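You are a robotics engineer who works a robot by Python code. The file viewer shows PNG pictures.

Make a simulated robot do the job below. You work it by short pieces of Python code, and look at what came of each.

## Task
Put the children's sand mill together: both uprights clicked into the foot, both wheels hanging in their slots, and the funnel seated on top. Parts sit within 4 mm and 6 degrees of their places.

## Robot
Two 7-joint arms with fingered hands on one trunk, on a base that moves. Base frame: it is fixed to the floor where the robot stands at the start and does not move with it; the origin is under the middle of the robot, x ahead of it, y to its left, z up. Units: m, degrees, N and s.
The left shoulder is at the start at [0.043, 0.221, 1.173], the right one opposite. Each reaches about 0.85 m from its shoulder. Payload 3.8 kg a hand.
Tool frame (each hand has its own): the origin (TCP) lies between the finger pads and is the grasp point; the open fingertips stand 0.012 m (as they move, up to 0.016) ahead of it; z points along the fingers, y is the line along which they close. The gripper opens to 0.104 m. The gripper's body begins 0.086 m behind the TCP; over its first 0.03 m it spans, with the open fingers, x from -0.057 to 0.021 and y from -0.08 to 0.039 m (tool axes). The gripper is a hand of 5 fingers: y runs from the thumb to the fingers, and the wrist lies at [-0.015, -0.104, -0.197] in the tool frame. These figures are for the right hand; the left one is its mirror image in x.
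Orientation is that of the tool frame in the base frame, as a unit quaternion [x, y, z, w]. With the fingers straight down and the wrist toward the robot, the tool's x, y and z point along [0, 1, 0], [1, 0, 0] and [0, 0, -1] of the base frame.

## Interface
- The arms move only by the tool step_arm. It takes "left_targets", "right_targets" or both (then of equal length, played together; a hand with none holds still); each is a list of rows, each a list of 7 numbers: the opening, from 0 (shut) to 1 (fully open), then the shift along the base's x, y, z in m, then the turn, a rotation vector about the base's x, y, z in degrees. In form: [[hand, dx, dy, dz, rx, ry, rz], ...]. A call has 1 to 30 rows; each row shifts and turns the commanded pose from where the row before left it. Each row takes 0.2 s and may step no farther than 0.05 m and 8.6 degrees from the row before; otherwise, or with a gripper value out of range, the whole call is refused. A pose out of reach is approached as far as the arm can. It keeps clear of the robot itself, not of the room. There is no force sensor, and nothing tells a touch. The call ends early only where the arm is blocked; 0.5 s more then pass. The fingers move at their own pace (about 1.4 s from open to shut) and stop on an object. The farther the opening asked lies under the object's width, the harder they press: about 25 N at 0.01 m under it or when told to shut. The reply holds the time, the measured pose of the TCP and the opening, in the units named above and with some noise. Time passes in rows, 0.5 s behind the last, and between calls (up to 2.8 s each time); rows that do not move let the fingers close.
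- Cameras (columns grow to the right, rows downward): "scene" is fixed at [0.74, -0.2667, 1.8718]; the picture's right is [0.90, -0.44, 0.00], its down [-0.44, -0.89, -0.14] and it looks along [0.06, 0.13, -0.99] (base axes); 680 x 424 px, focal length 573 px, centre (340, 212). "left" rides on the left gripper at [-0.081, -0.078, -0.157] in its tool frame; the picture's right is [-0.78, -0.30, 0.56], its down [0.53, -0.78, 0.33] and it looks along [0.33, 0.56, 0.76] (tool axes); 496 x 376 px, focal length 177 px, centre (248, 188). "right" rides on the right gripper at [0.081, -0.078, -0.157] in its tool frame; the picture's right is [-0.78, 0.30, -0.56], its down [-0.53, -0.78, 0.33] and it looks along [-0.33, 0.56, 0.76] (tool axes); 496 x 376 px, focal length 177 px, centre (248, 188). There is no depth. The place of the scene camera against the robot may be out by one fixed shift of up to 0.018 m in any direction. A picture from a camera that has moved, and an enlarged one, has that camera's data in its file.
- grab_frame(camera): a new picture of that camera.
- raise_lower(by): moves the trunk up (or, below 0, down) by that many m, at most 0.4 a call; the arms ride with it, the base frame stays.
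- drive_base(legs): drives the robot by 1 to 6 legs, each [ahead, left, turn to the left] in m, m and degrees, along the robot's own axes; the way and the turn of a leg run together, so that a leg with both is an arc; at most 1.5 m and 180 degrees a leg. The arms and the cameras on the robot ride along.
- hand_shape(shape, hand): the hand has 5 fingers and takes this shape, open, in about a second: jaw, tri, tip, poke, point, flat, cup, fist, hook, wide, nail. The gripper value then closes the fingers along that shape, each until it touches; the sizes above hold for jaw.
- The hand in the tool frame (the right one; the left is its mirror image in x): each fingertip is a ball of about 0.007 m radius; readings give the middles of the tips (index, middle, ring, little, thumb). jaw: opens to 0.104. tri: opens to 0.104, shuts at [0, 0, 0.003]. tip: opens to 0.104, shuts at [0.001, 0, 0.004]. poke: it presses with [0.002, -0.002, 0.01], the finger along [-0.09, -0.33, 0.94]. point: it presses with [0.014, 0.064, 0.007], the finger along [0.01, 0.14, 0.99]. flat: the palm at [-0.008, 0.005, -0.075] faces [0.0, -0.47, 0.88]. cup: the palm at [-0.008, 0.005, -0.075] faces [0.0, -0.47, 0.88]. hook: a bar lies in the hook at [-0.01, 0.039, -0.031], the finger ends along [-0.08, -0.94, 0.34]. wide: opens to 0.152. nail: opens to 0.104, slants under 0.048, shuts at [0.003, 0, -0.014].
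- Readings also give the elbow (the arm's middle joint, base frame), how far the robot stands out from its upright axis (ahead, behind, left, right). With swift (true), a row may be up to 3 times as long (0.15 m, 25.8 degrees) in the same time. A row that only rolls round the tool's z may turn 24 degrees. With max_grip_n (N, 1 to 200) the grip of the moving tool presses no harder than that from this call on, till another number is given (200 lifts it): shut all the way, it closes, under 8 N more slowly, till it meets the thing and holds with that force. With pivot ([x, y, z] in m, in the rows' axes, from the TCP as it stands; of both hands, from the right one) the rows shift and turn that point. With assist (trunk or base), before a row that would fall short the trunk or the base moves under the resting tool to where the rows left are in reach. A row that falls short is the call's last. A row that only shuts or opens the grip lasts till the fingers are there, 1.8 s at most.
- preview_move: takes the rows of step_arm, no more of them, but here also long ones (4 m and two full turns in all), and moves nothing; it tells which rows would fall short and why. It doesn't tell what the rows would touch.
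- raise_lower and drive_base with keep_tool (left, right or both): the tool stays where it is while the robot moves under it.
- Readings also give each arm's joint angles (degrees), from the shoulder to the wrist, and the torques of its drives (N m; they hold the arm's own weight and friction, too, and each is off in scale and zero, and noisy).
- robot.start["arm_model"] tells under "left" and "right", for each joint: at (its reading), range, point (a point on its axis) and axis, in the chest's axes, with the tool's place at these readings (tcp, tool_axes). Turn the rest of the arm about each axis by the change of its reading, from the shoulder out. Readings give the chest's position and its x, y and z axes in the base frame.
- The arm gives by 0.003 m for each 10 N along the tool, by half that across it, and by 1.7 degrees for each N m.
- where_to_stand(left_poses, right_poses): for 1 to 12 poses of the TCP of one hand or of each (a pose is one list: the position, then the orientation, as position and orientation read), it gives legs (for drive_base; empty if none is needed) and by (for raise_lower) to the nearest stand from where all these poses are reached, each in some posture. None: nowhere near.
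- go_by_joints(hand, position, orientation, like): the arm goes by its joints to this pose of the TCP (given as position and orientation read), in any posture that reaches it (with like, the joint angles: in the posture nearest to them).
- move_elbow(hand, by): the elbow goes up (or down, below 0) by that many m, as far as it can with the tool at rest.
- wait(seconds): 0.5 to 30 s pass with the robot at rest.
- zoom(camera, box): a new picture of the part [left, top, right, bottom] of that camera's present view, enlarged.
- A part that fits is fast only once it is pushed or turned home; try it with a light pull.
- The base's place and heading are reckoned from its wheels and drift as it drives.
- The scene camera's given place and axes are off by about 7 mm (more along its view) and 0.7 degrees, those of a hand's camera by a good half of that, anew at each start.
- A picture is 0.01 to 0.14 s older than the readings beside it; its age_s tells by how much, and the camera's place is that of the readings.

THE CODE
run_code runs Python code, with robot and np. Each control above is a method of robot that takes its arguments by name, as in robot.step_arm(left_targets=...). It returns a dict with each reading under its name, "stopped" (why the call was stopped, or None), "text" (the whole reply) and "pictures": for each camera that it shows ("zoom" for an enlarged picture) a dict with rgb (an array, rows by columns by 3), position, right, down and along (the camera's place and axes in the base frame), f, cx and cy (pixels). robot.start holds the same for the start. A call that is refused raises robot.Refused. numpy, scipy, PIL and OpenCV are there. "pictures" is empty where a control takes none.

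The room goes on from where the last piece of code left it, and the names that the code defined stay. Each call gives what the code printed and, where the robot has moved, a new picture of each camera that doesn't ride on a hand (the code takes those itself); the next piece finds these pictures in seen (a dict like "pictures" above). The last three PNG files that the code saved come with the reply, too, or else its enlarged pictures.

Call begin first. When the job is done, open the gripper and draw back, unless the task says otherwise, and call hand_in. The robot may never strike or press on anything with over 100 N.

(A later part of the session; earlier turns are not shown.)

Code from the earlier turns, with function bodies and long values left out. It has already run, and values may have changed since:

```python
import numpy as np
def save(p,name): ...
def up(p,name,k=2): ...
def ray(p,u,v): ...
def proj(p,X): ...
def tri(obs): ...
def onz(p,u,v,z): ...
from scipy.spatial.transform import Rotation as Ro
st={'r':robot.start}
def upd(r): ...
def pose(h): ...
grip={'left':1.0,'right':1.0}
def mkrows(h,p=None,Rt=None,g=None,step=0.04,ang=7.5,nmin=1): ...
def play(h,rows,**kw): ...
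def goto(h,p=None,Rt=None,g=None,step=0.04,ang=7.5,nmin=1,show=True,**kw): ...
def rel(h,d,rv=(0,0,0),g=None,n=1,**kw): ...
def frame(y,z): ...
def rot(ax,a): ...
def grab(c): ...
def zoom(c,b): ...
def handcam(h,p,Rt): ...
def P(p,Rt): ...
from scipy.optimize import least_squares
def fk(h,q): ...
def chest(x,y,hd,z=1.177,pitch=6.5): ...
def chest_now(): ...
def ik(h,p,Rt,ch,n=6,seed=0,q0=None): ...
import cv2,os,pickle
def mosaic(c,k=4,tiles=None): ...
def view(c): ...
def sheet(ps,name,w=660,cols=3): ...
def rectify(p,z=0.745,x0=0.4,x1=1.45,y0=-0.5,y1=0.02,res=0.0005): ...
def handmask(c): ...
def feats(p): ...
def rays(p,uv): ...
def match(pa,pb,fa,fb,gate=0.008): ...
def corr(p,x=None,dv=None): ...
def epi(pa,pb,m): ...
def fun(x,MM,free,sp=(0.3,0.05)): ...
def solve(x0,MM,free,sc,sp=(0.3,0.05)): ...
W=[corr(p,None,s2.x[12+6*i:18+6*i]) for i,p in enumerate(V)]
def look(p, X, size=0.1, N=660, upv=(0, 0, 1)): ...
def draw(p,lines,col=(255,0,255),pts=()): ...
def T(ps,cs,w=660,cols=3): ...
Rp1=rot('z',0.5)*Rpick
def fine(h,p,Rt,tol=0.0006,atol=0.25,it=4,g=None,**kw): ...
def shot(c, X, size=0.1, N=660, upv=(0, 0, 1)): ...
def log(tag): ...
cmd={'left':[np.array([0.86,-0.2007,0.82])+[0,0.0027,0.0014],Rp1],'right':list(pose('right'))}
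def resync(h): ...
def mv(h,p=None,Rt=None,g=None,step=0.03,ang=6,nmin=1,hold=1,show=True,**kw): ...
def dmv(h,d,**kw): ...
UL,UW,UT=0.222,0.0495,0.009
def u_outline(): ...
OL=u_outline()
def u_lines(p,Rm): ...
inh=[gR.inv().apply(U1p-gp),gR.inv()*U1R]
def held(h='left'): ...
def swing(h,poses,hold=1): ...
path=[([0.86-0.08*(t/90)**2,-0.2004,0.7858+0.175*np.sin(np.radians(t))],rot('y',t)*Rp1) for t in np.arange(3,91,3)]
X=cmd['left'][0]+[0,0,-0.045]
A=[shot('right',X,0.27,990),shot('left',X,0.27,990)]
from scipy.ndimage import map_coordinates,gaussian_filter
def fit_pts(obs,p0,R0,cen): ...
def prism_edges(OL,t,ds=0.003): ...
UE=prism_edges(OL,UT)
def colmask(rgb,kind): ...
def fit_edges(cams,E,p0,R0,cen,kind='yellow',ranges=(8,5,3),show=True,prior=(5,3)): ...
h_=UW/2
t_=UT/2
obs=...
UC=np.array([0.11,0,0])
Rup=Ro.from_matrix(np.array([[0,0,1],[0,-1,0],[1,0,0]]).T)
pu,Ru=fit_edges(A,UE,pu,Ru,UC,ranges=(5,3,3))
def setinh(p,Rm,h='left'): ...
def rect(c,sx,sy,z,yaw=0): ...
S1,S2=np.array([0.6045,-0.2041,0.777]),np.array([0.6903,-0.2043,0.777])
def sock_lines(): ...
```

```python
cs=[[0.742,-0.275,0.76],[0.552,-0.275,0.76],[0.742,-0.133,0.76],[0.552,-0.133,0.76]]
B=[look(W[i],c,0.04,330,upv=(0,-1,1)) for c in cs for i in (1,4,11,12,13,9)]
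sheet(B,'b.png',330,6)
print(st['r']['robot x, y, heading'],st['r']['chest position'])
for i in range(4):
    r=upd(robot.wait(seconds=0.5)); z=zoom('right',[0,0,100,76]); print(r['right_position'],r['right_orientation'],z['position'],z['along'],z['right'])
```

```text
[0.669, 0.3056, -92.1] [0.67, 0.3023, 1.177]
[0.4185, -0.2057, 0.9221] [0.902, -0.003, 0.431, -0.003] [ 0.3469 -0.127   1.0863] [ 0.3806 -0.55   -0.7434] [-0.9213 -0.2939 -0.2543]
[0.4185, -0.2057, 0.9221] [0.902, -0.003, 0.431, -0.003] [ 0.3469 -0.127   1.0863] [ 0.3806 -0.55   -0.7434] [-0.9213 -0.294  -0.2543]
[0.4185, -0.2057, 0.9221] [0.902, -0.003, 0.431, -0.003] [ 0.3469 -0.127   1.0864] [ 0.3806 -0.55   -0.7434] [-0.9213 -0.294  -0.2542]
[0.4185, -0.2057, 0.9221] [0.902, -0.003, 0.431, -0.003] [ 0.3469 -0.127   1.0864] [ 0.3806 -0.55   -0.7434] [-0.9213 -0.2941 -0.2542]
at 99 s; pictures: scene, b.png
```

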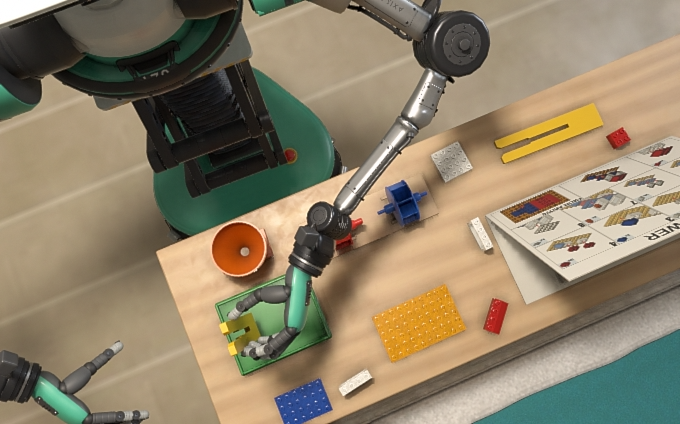

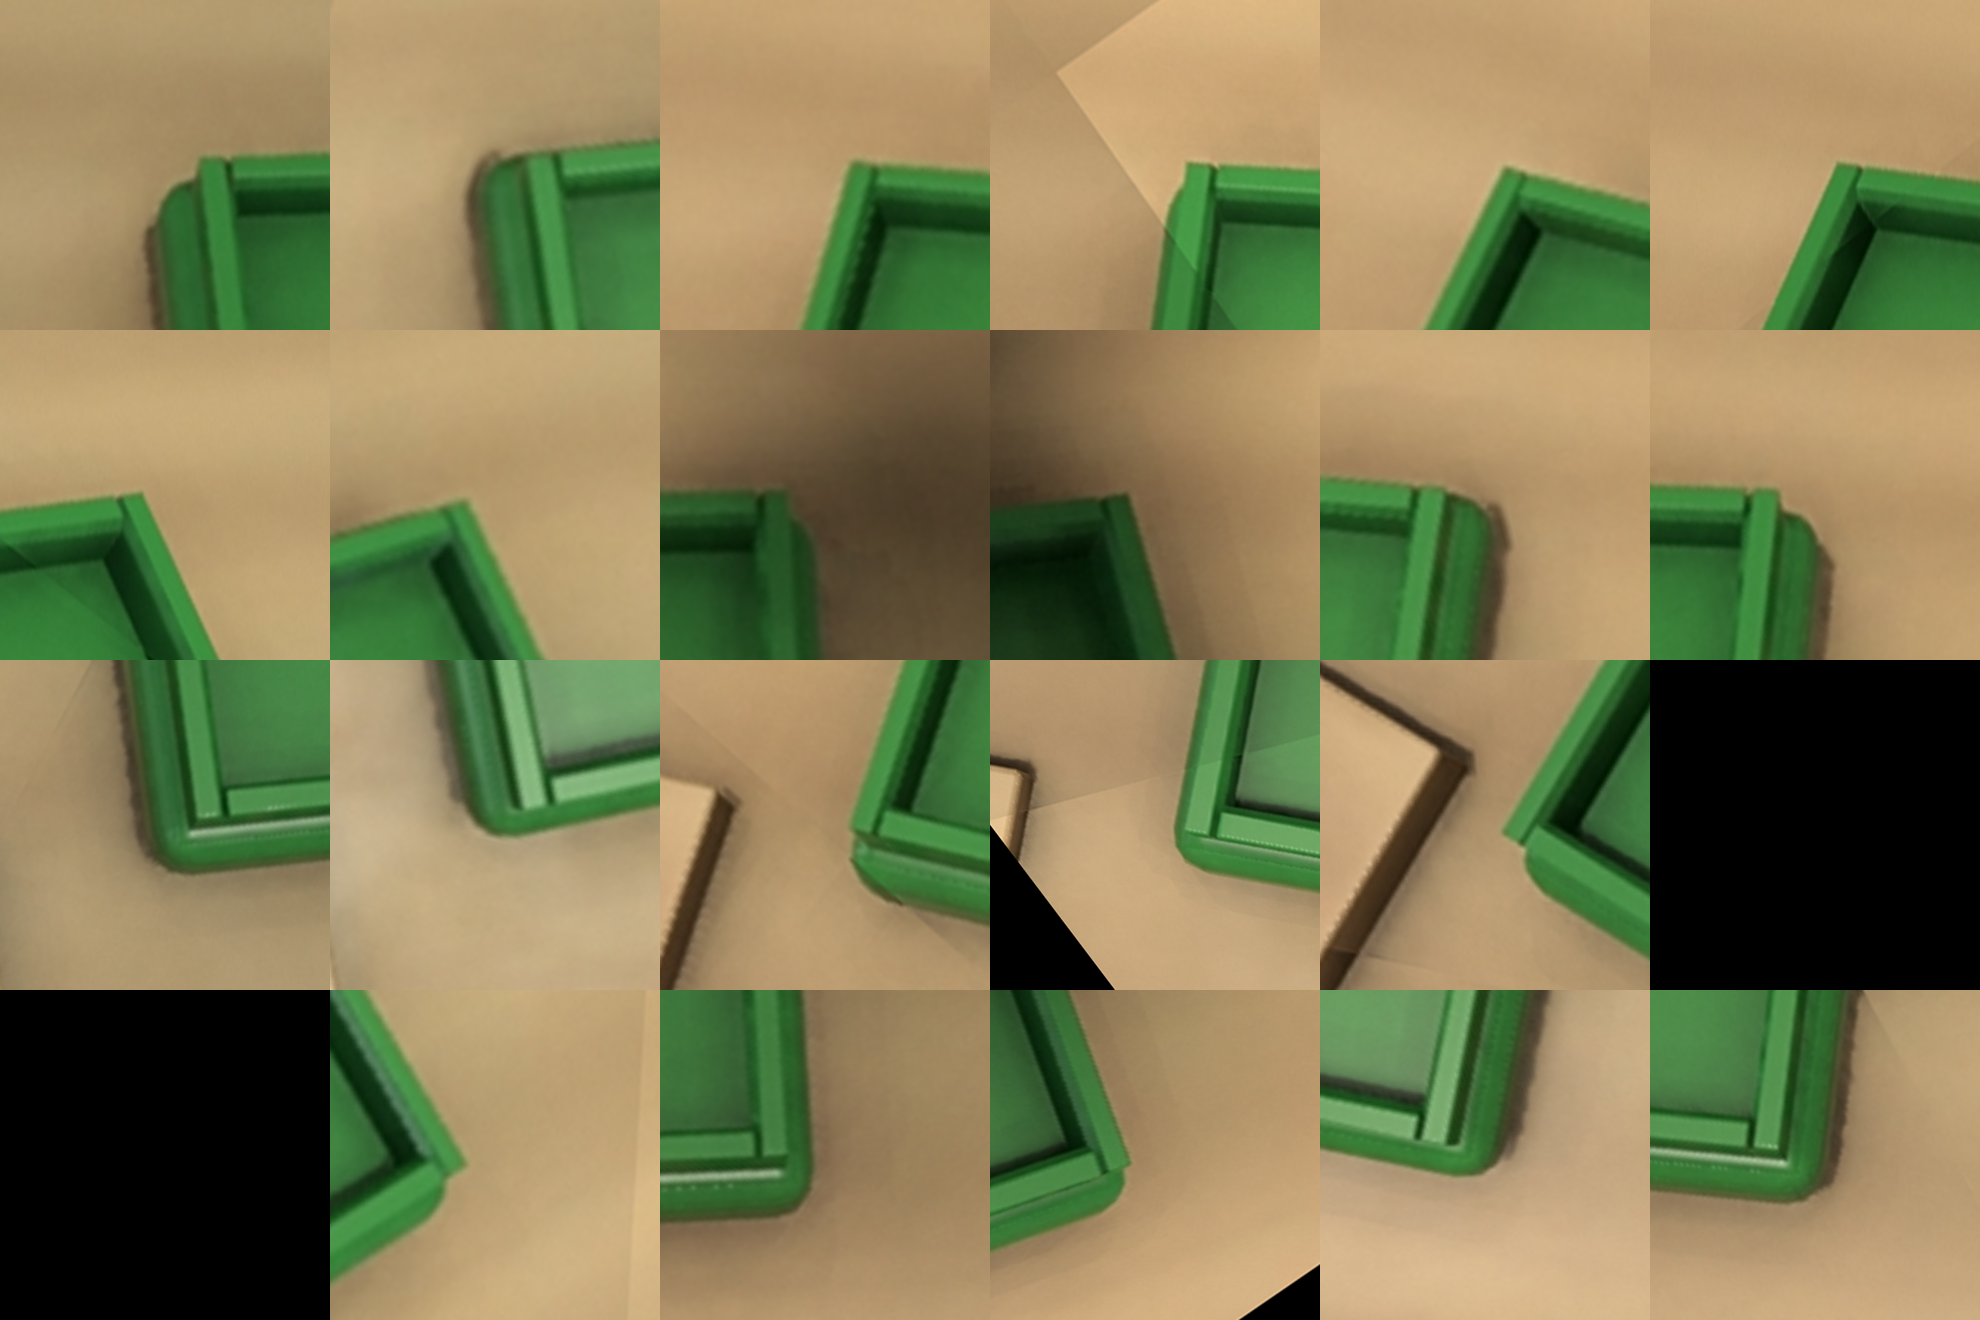

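```python
RC=[]
for cs in [[(200,158),(525,156),(851,161),(1187,162),(1506,167),(1839,162)],[(142,493),(468,500),(787,492),(1128,493),(1446,489),(1779,490)],[(195,816),(522,809),(852,829),(1184,831),(1504,833)],[(467,1165),(785,1156),(1131,1163),(1445,1143),(1776,1147)]]:
    X,e=T(B,cs,330,6);RC.append(X);print(X,np.abs(e).max())
RC=np.array(RC);print(RC.mean(0))
def seg(a,b,n1,n2,ds=0.003,m=0.001):
    a=np.array(a,float);b=np.array(b,float);l=np.linalg.norm(b-a);d=(b-a)/l
    return [np.r_[a+d*s_,d,n1,n2] for s_ in np.arange(m,l-m,ds)]
rx=(RC[0,0]+RC[2,0]-RC[1,0]-RC[3,0])/4;ry=(RC[2,1]+RC[3,1]-RC[0,1]-RC[1,1])/4;rz=RC[:,2].mean()
FE=[];up_=(0,0,1)
for sx in(-1,1):
    FE+=seg((sx*rx,-ry,rz),(sx*rx,ry,rz),(sx,0,0),up_,0.005)+seg((-rx,sx*ry,rz),(rx,sx*ry,rz),(0,sx,0),up_,0.005)
    for c in(-0.0429,0.0429):
        FE+=seg((c+sx*.0091,-.0293,.777),(c+sx*.0091,.0293,.777),(sx,0,0),up_,0.002)
        FE+=seg((c+sx*.0091,-.0293,.7535),(c+sx*.0091,.0293,.7535),(sx,0,0),(sx,0,0),0.002)
        FE+=seg((c-.0091,sx*.0293,.7535),(c+.0091,sx*.0293,.7535),(0,sx,0),(0,sx,0),0.002)
        for sy in(-1,1): FE+=seg((c+sx*.0091,sy*.0293,.7535),(c+sx*.0091,sy*.0293,.777),(sx,0,0),(0,sy,0),0.002)
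FE=np.array(FE);FE[:,2]-=0.7535
foot=[np.array([0.6474,-0.2042,0.7535]),rot('z',-0.1)]
def foot_lines(p=None,Rm=None):
    p,Rm=(foot if p is None else (p,Rm))
    ls=[rect([c,0],0.0182,0.0586,z) for c in(-.0429,.0429) for z in(0.0235,0)]+[rect([0,0],2*rx,2*ry,rz-0.7535)]
    return [Rm.apply(np.array(l))+p for l in ls]
def edge_obs(c,im,mk,Ec,p,Rm,rg):
    X=Rm.apply(Ec[:,:3])+p;v=c['position']-X;v/=np.linalg.norm(v,axis=1,keepdims=True)
    f1=(Rm.apply(Ec[:,6:9])*v).sum(1);f2=(Rm.apply(Ec[:,9:12])*v).sum(1)
    ok=((f1>0.08)|(f2>0.08))&((np.abs(f1)>0.08)|(f1<0))&((np.abs(f2)>0.08)|(f2<0))
    uv=proj(c,X);tt=proj(c,X+Rm.apply(Ec[:,3:6])*0.001)-uv;tt/=np.linalg.norm(tt,axis=1,keepdims=True);nn=np.c_[-tt[:,1],tt[:,0]]
    ts=np.arange(-rg-2,rg+2.01,0.5)
    sp=uv[:,None]+ts[None,:,None]*nn[:,None]-0.5
    ok&=(sp.min((1,2))>1)&(sp[...,0].max(1)<im.shape[1]-2)&(sp[...,1].max(1)<im.shape[0]-2)
    pr=sum(np.stack([map_coordinates(im[...,k],[sp[...,1]+o*tt[:,1:2],sp[...,0]+o*tt[:,0:1]],order=1) for k in range(3)],-1) for o in(-1.5,0,1.5))/3
    m=map_coordinates(mk,[sp[...,1],sp[...,0]],order=1)
    g=np.linalg.norm(pr[:,4:]-pr[:,:-4],axis=2)[:,2:-2];tc=ts[4:-4]
    sil=(f1>0)!=(f2>0); m1,m2=m[:,:-8],m[:,8:]
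    good=np.where(sil[:,None],np.maximum(m1,m2)>0.5,np.minimum(m1,m2)>0.5)
    g=g*good*np.exp(-(tc/(rg*1.2))**2)
    j=g.argmax(1);gi=np.arange(len(j));ok&=(g[gi,j]>0.5)&(j>0)&(j<len(tc)-1)
    a_,b_,c_=g[gi,np.maximum(j-1,0)],g[gi,j],g[gi,np.minimum(j+1,len(tc)-1)]
    off=tc[j]+0.5*np.clip(0.5*(a_-c_)/np.minimum(a_-2*b_+c_,-1e-6),-.5,.5)
    return Ec[ok,:3],(uv+off[:,None]*nn)[ok],nn[ok]
def dcam(c,x):
    q=dict(c);q['position']=c['position']+x[:3]*0.001;D=Ro.from_rotvec(x[3:],degrees=True)
    for k in('right','down','along'): q[k]=D.apply(c[k])
    return q
def joint(cams,bodies,ranges=(9,6,4,3),cp=(0.7,0.15),wt=0.35):
    # bodies: dict(E,p,R,cen,kind,prior(6))
    ims=[gaussian_filter(np.sqrt(c['rgb'].astype(float)),(0.8,0.8,0)) for c in cams]
    ms={b['kind']:[colmask(c['rgb'],b['kind']).astype(float) for c in cams] for b in bodies}
    nb,nc=len(bodies),len(cams);x=np.zeros(6*(nb+nc))
    def bp(b,y):
        cc=b['p']+b['R'].apply(b['cen']);dR=Ro.from_rotvec(y[3:],degrees=True);return cc+y[:3]*0.001+dR.apply(b['p']-cc),dR*b['R']
    def unpack(x): return [bp(b,x[6*i:6*i+6]) for i,b in enumerate(bodies)],[dcam(c,x[6*(nb+i):6*(nb+i)+6]) for i,c in enumerate(cams)]
    pri=np.concatenate([b['prior'] for b in bodies]+[[cp[0]]*3+[cp[1]]*3]*nc)
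    for rg in ranges:
        Bs,Cs=unpack(x)
        obs=[(i,j)+edge_obs(Cs[j],ims[j],ms[b['kind']][j],b['E'](Cs[j],*Bs[i]) if callable(b['E']) else b['E'],*Bs[i],rg) for i,b in enumerate(bodies) for j in range(nc)]
        sc=max(1,rg/4)
        def f(x,raw=False):
            Bs,Cs=unpack(x)
            r=np.concatenate([((proj(Cs[j],Bs[i][1].apply(X)+Bs[i][0])-uv)*nn).sum(1) for i,j,X,uv,nn in obs if len(X)])
            return r if raw else np.r_[wt*np.sign(r)*sc*np.sqrt(np.log1p((r/sc)**2)),x/pri]
        x=least_squares(f,x,max_nfev=15).x
    print('n',[len(o[2]) for o in obs],'med',round(np.median(np.abs(f(x,True))),2),'cams',np.round(x[6*nb:],2))
    return unpack(x)
def FB(pr=(1.5,1.5,0.3,0.05,0.05,0.5)): return dict(E=FE,p=foot[0],R=foot[1],cen=np.zeros(3),kind='green',prior=list(pr))
def UB(p,Rm): return dict(E=UE,p=p,R=Rm,cen=UC,kind='yellow',prior=[5,5,5,3,3,3])
Bs,Cs=joint([look(W[i],[0.6474,-0.2042,0.76],0.25,990,upv=(0,-1,1)) for i in (3,4,10,12,9,13)],[FB()],ranges=(3,3))
print(Bs[0][0],Bs[0][1].as_rotvec(degrees=True)); foot=list(Bs[0])
Bs,Cs=joint(A,[FB(),UB(pu,Ru)])
print(Bs[0][0],Bs[0][1].as_rotvec(degrees=True),Bs[1][0],(Bs[1][1]*Rup.inv()).as_rotvec(degrees=True))
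sheet([draw(draw(a,u_lines(*Bs[1])),foot_lines(*Bs[0]),(255,255,255)) for a in Cs],'a.png',990,2)
```

```text
[ 0.7381 -0.2751  0.7612] 2.6
[ 0.5564 -0.2748  0.7615] 3.8
[ 0.7384 -0.1335  0.7604] 6.1
[ 0.5567 -0.1333  0.7612] 7.3
[ 0.6474 -0.2042  0.7611]
n [231, 319, 241, 255, 363, 344] med 0.33 cams [-0.1   0.15  0.    0.04  0.01 -0.04 -0.09  0.22  0.01  0.09  0.04  0.01  0.07  0.1   0.05  0.04  0.03  0.06 -0.05 -0.32 -0.81  0.   -0.05 -0.02
  0.27 -0.28 -0.42  0.03 -0.03 -0.01 -0.08  0.07 -0.11  0.03 -0.01 -0.04]
[ 0.6473 -0.2039  0.7537] [-0.0152  0.0061 -0.0579]
n [221, 84, 405, 283] med 0.34 cams [ 0.04 -0.43 -0.32 -0.03  0.13 -0.09 -0.02  0.28 -0.44  0.06 -0.15 -0.04]
[ 0.6474 -0.2032  0.7539] [-0.0177  0.0122  0.0195] [ 0.6175 -0.1984  0.8037] [ 2.0961 -1.6922 -0.7922]
at 99 s; pictures: a.png
```

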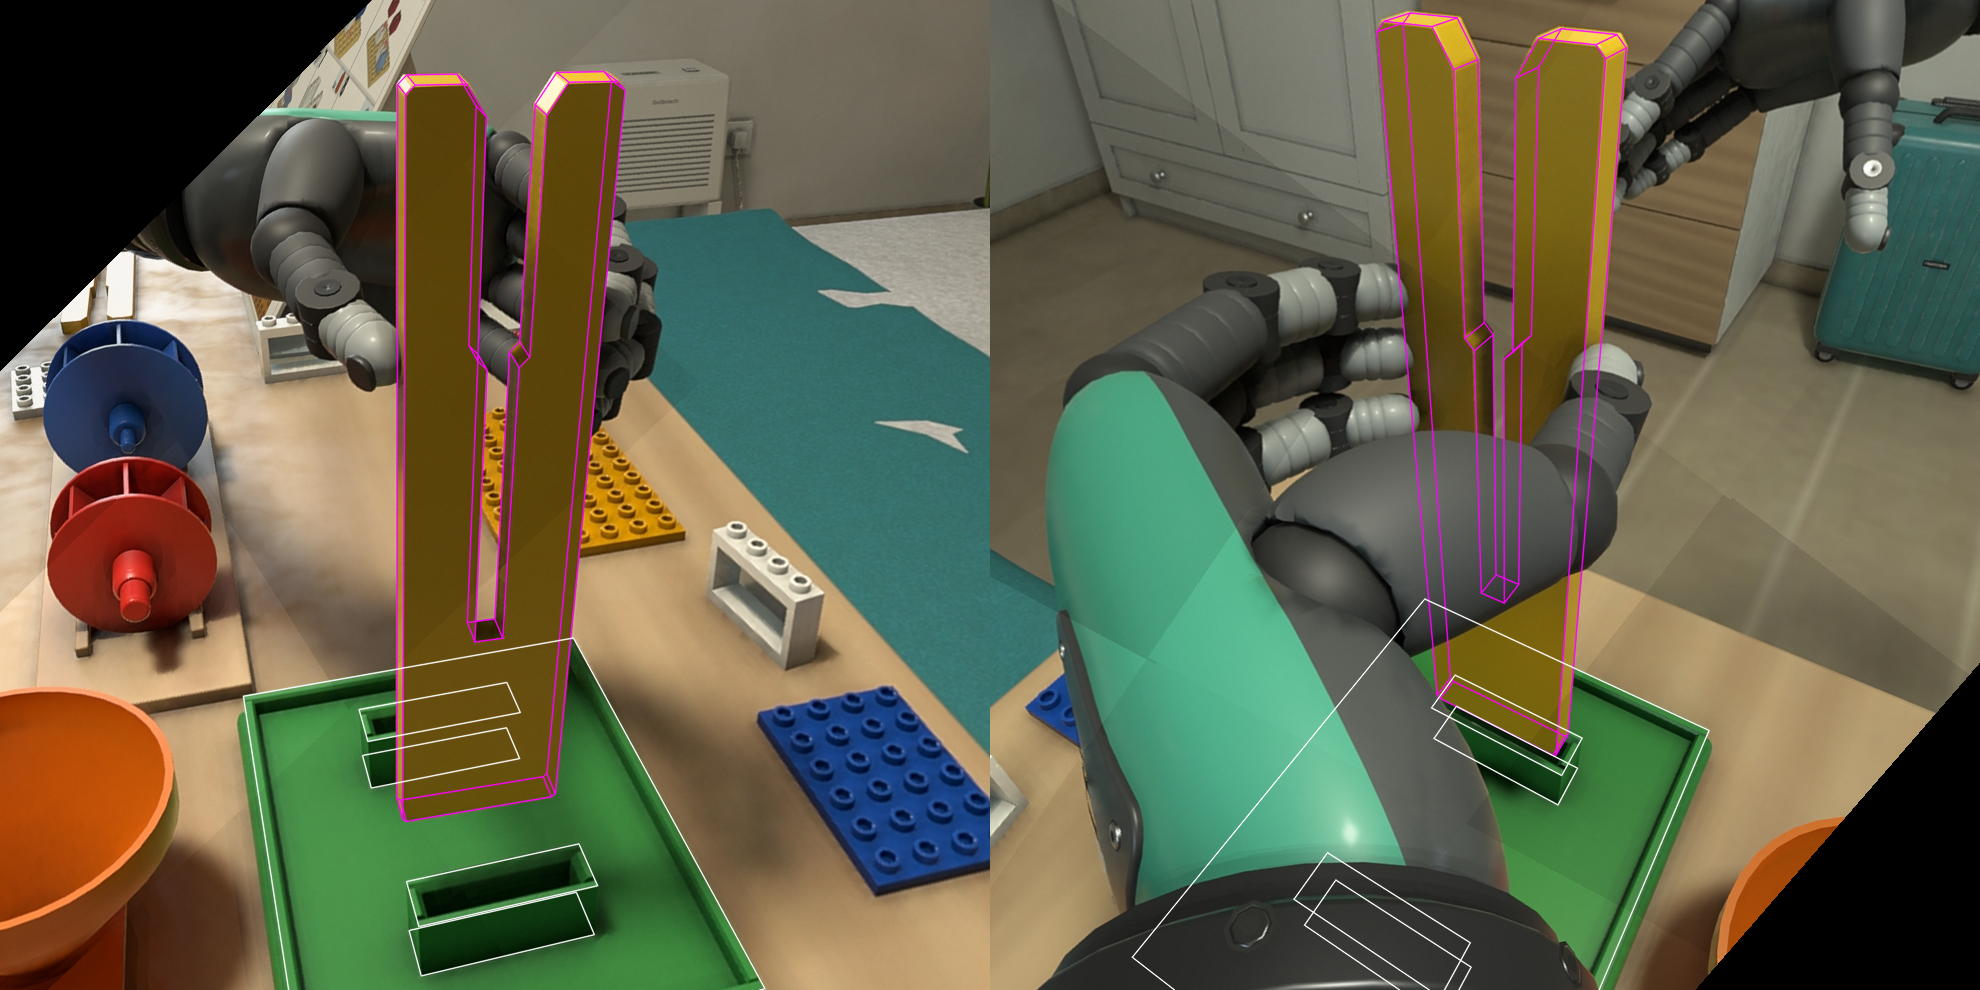

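```python
def relfoot(Bs,sx):
    fp,fR=Bs[0];up0,uR=Bs[1]
    d=fR.inv().apply(up0-fp)-[sx,0,0]; a=(fR.inv()*uR*Rup.inv()).as_rotvec(degrees=True)
    print('upright end vs socket floor mm',np.round(d*1000,1),'tilt',np.round(a,2),'foot',fp,np.round(fR.as_rotvec(degrees=True),2)); return d,a
def place_u(sx,hz,fp=None,**kw):
    fp,fR=foot if fp is None else fp
    pt=fp+fR.apply([sx,0,hz]);Rt=fR*Rup
    Rh=Rt*inh[1].inv(); return mv('left',pt-Rh.apply(inh[0]),Rh,**kw)
def meas_u(sx,size=0.27,ranges=(7,4,3)):
    global A,Bs,Cs,footn
    p,Rm=held();X=p+Rm.apply([0.105,0,0])
    A=[shot('right',X,size,990),shot('left',X,size,990)]
    Bs,Cs=joint(A,[FB(),UB(p,Rm)],ranges=ranges)
    d,a=relfoot(Bs,sx); setinh(*Bs[1]); footn=Bs[0]
    sheet([draw(draw(a,u_lines(*Bs[1])),foot_lines(*Bs[0]),(255,255,255)) for a in Cs],'a.png',990,2)
    return d,a
setinh(*Bs[1]);footn=Bs[0]
place_u(-0.0429,0.0235+0.007,footn,step=0.005,ang=1,hold=3)
meas_u(-0.0429)
sheet([shot('right',S1,0.09),shot('left',S1,0.09)],'b.png')
```

```text
left [ 0.6138 -0.2035  0.9408] err [ 1.4 -0.3  0.1] [ 0.4 -0.2  0.2] w 0.0403 tq [14.4, 3.35, 8.3, 5.47, -0.2, 0.72, 0.03] q [ 52  46 -76 106 118  10  24]
n [231, 80, 413, 254] med 0.33 cams [ 0.01 -0.5  -0.56 -0.08  0.11 -0.11  0.06  0.45 -0.27  0.1  -0.09 -0.05]
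upright end vs socket floor mm [ 1.2  4.1 30.9] tilt [1.66 0.11 0.18] foot [ 0.647  -0.2037  0.7539] [-0.02  0.01 -0.02]
at 101 s; pictures: scene, a.png, b.png
```

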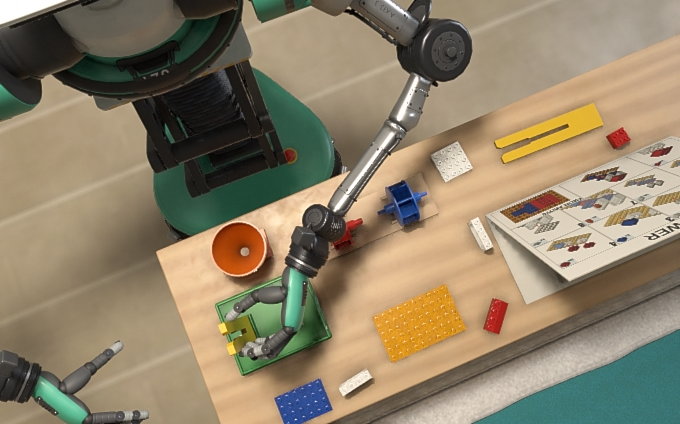

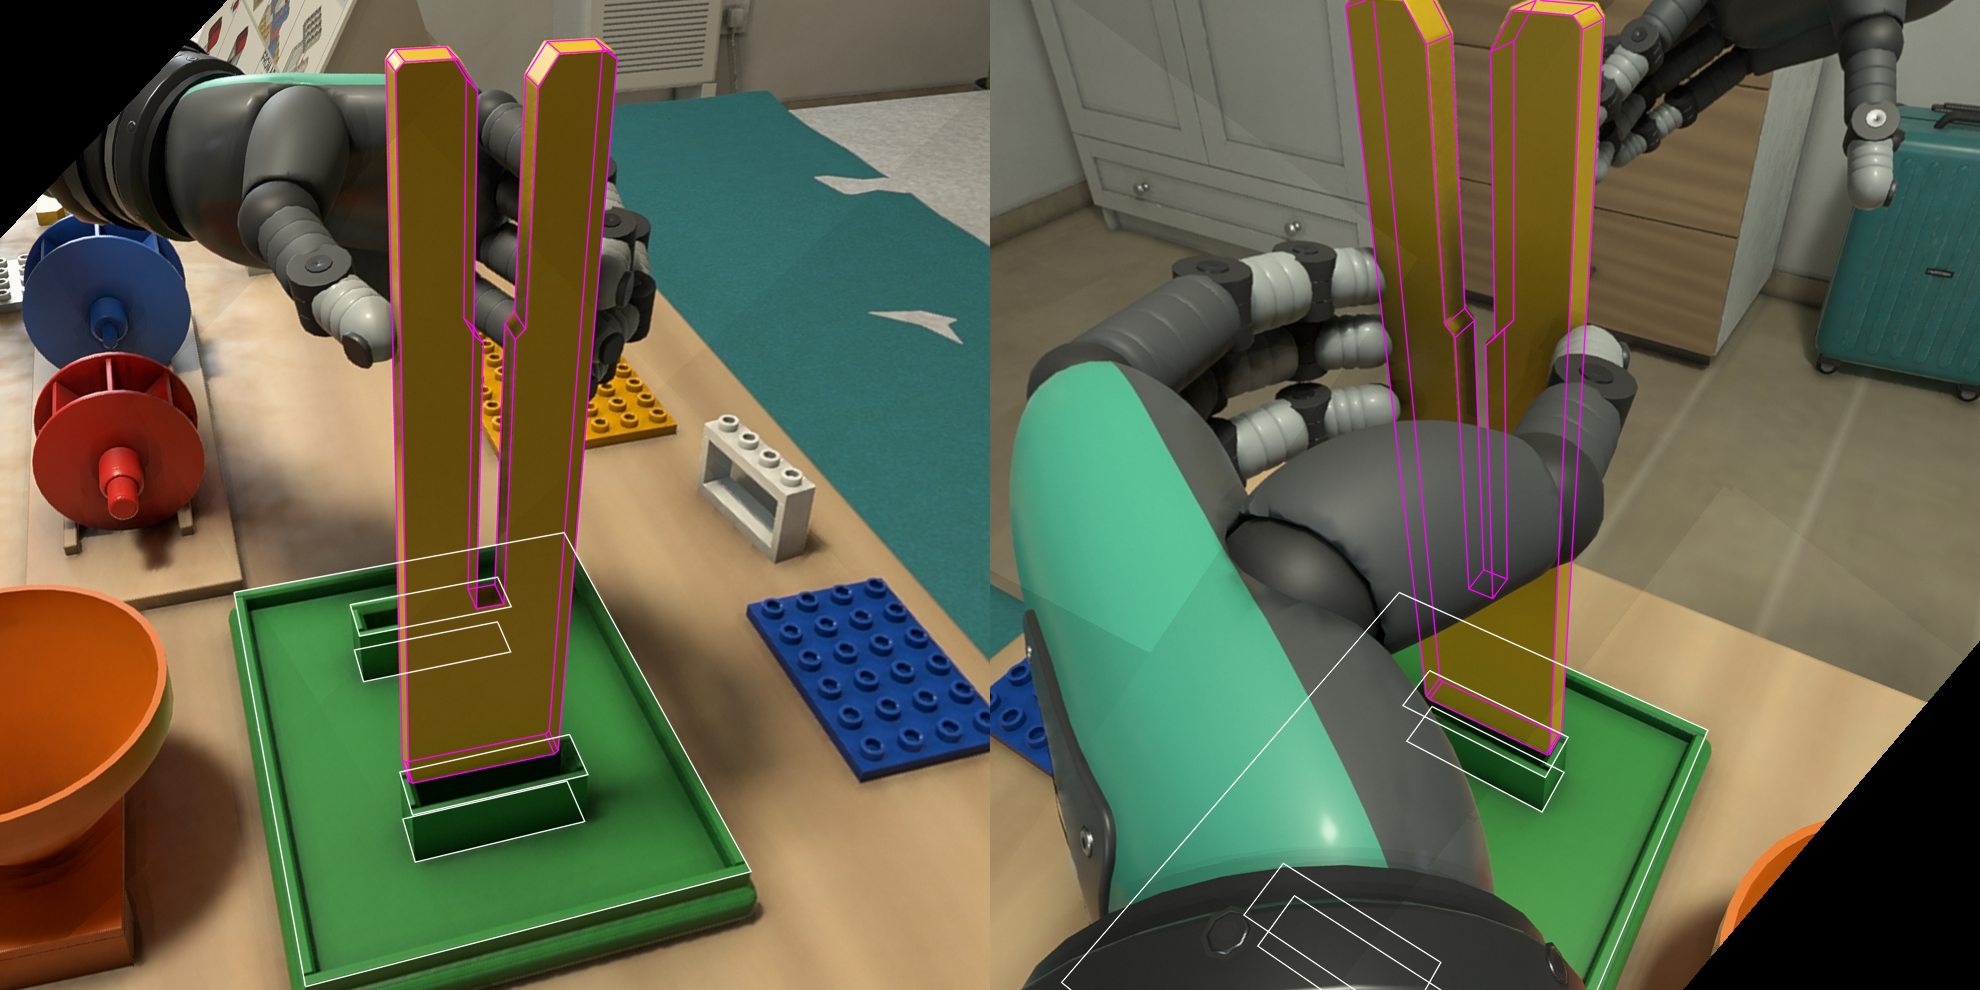

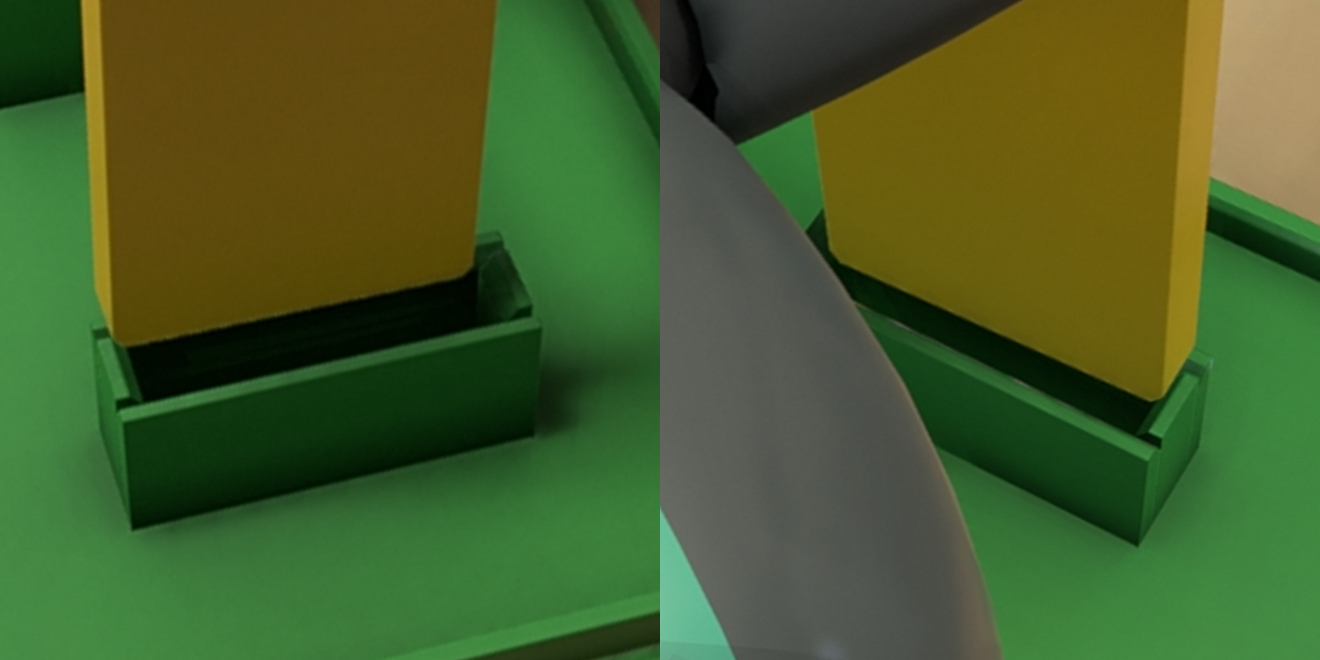

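```python
print(st['r']['left_fingertips'])
r=place_u(-0.0429,0.0235+0.004,footn,step=0.002,ang=0.5,hold=3);print(r['left_fingertips'])
meas_u(-0.0429,ranges=(10,6,4,3))
sheet([shot('right',S1,0.09),shot('left',S1,0.09)],'b.png')
```

```text
[[-0.0059, 0.0313, 0.0043], [0.0106, 0.0309, 0.0041], [0.027, 0.0266, -0.0002], [0.042, 0.0263, -0.0117], [-0.0006, -0.0274, 0.0024]]
left [ 0.613  -0.2029  0.9374] err [ 0.7  0.2 -0.1] [0.2 0.3 0.1] w 0.0403 tq [13.62, 2.32, 8.29, 5.9, -0.23, 0.74, 0.06] q [ 48  45 -72 105 113   8  25]
[[-0.0059, 0.0313, 0.0043], [0.0106, 0.0309, 0.0041], [0.0275, 0.0268, 0.0005], [0.042, 0.0263, -0.0117], [-0.0006, -0.0274, 0.0024]]
n [235, 86, 415, 264] med 0.32 cams [ 0.28 -0.51 -0.6  -0.06  0.09 -0.1  -0.33  0.46 -0.06  0.06 -0.01 -0.07]
upright end vs socket floor mm [ 0.6 -1.4 27.3] tilt [-0.34  0.25  0.09] foot [ 0.6475 -0.2036  0.7539] [-0.02  0.01 -0.03]
at 102 s; pictures: scene, a.png, b.png
```

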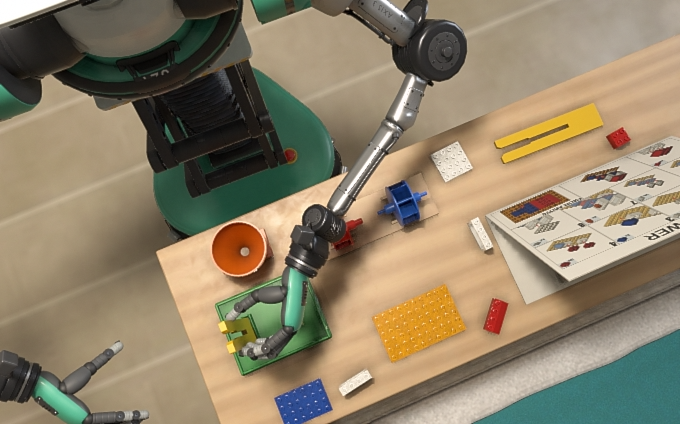

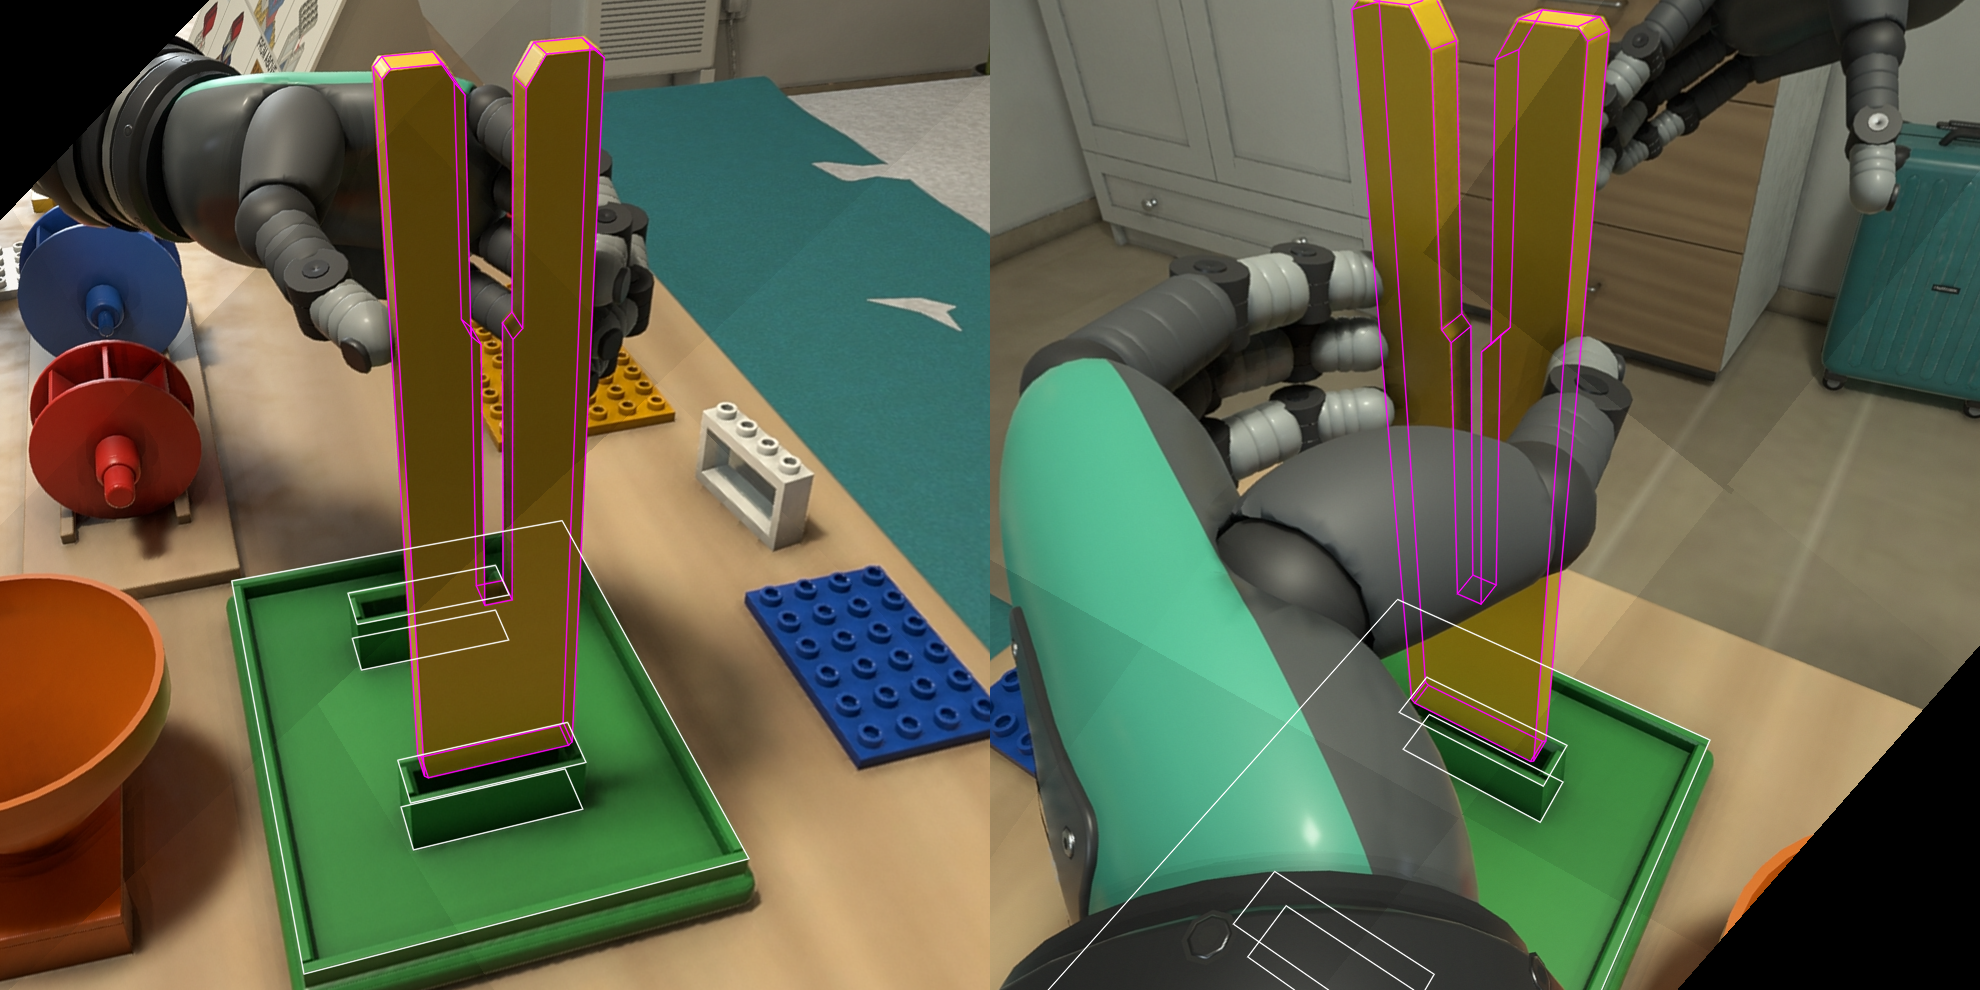

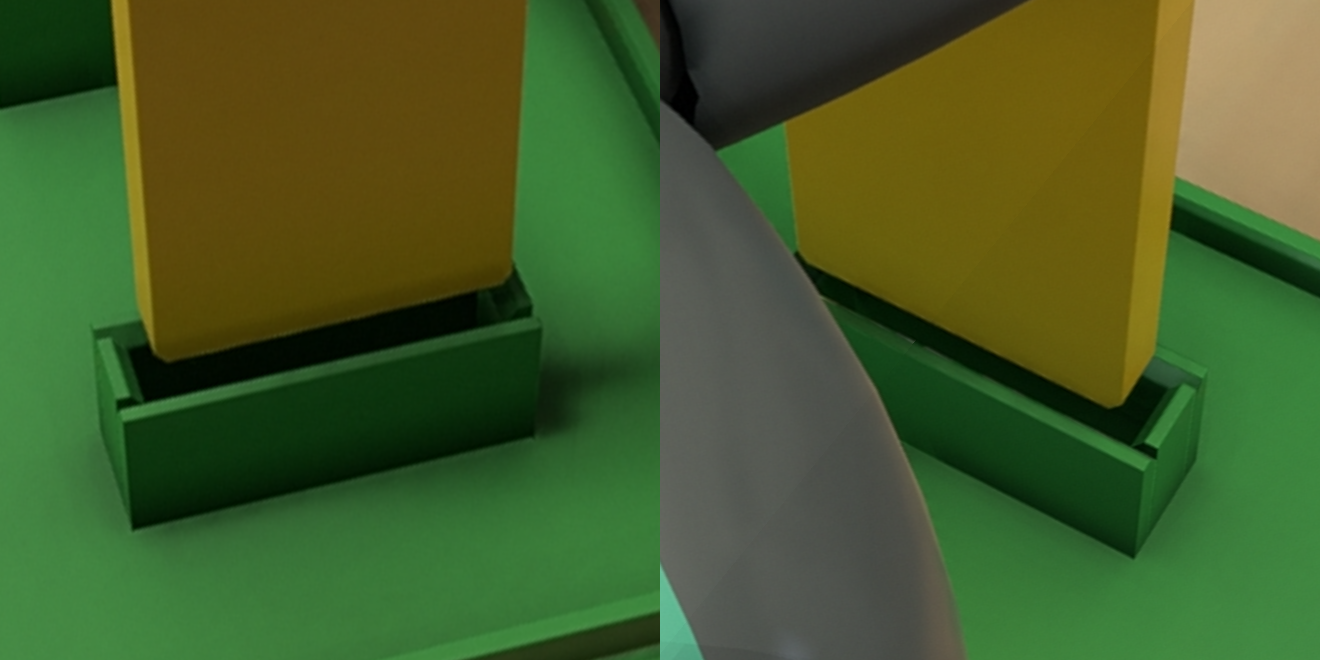

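```python
def jac(h):
    q=np.array(st['r'][h+'_joint angles']);c,C=chest_now();p0,R0_,_=fk(h,q);J=[]
    for i in range(7):
        q2=q.copy();q2[i]+=0.1;p,Rm,_=fk(h,q2);J.append(np.r_[C@(p-p0),C@Ro.from_matrix(Rm@R0_.T).as_rotvec()]/np.radians(0.1))
    return np.array(J)
tq0={}
def tare(h): tq0[h]=np.array(st['r'][h+'_joint torques'])
def force(h):
    d=np.array(st['r'][h+'_joint torques'])-tq0[h];J=jac(h)[:,:3];w=1/np.array([.5,.5,.4,.4,.08,.08,.06])
    return np.round(np.linalg.lstsq(J*w[:,None],-d*w,rcond=None)[0],1)   # force on the hand
tare('left')
dmv('left',[-0.0003,0.001,-0.002],hold=1)
for i in range(4):
    dmv('left',[0,0,-0.002],hold=1);print(force('left'))
meas_u(-0.0429)
sheet([shot('right',S1,0.09),shot('left',S1,0.09)],'b.png')
```

```text
left [ 0.6127 -0.2007  0.9352] err [ 0.7  1.4 -0.3] [0.2 0.3 0.1] w 0.0403 tq [13.43, 3.35, 8.63, 5.92, -0.29, 0.77, 0.06] q [ 48  45 -71 105 112   8  25]
left [ 0.612  -0.2018  0.9343] err [-0.   0.3  0.8] [0.2 0.3 0.1] w 0.0403 tq [12.94, 2.29, 8.45, 5.48, -0.33, 0.69, 0.08] q [ 47  45 -71 104 112   8  26]
[0.  0.2 0.6]
left [ 0.6129 -0.2027  0.9319] err [ 0.9 -0.6  0.4] [0.2 0.3 0.1] w 0.0403 tq [14.21, 2.86, 8.07, 6.02, -0.21, 0.92, -0.02] q [ 48  45 -72 104 108   9  29]
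[-0.8  0.1 -0.3]
left [ 0.6137 -0.2019  0.9312] err [1.7 0.2 1.7] [0.2 0.3 0.1] w 0.0403 tq [13.52, 2.42, 8.76, 5.44, -0.3, 0.81, 0.07] q [ 47  44 -71 104 107   8  30]
[0.  0.7 0.2]
left [ 0.6132 -0.2025  0.928 ] err [ 1.2 -0.4  0.5] [0.2 0.3 0.1] w 0.0403 tq [13.39, 2.64, 8.41, 5.24, -0.23, 0.86, 0.02] q [ 46  44 -70 103 106   8  30]
[0.1 1.4 0.8]
n [236, 90, 402, 245] med 0.34 cams [ 0.52 -0.56 -0.53 -0.05  0.07 -0.09 -0.65  0.48 -0.05  0.04  0.01 -0.11]
upright end vs socket floor mm [ 0.2 -0.3 18.1] tilt [-0.2   0.31  0.02] foot [ 0.6479 -0.2036  0.7538] [-0.02  0.01 -0.03]
at 105 s; pictures: scene, a.png, b.png
```

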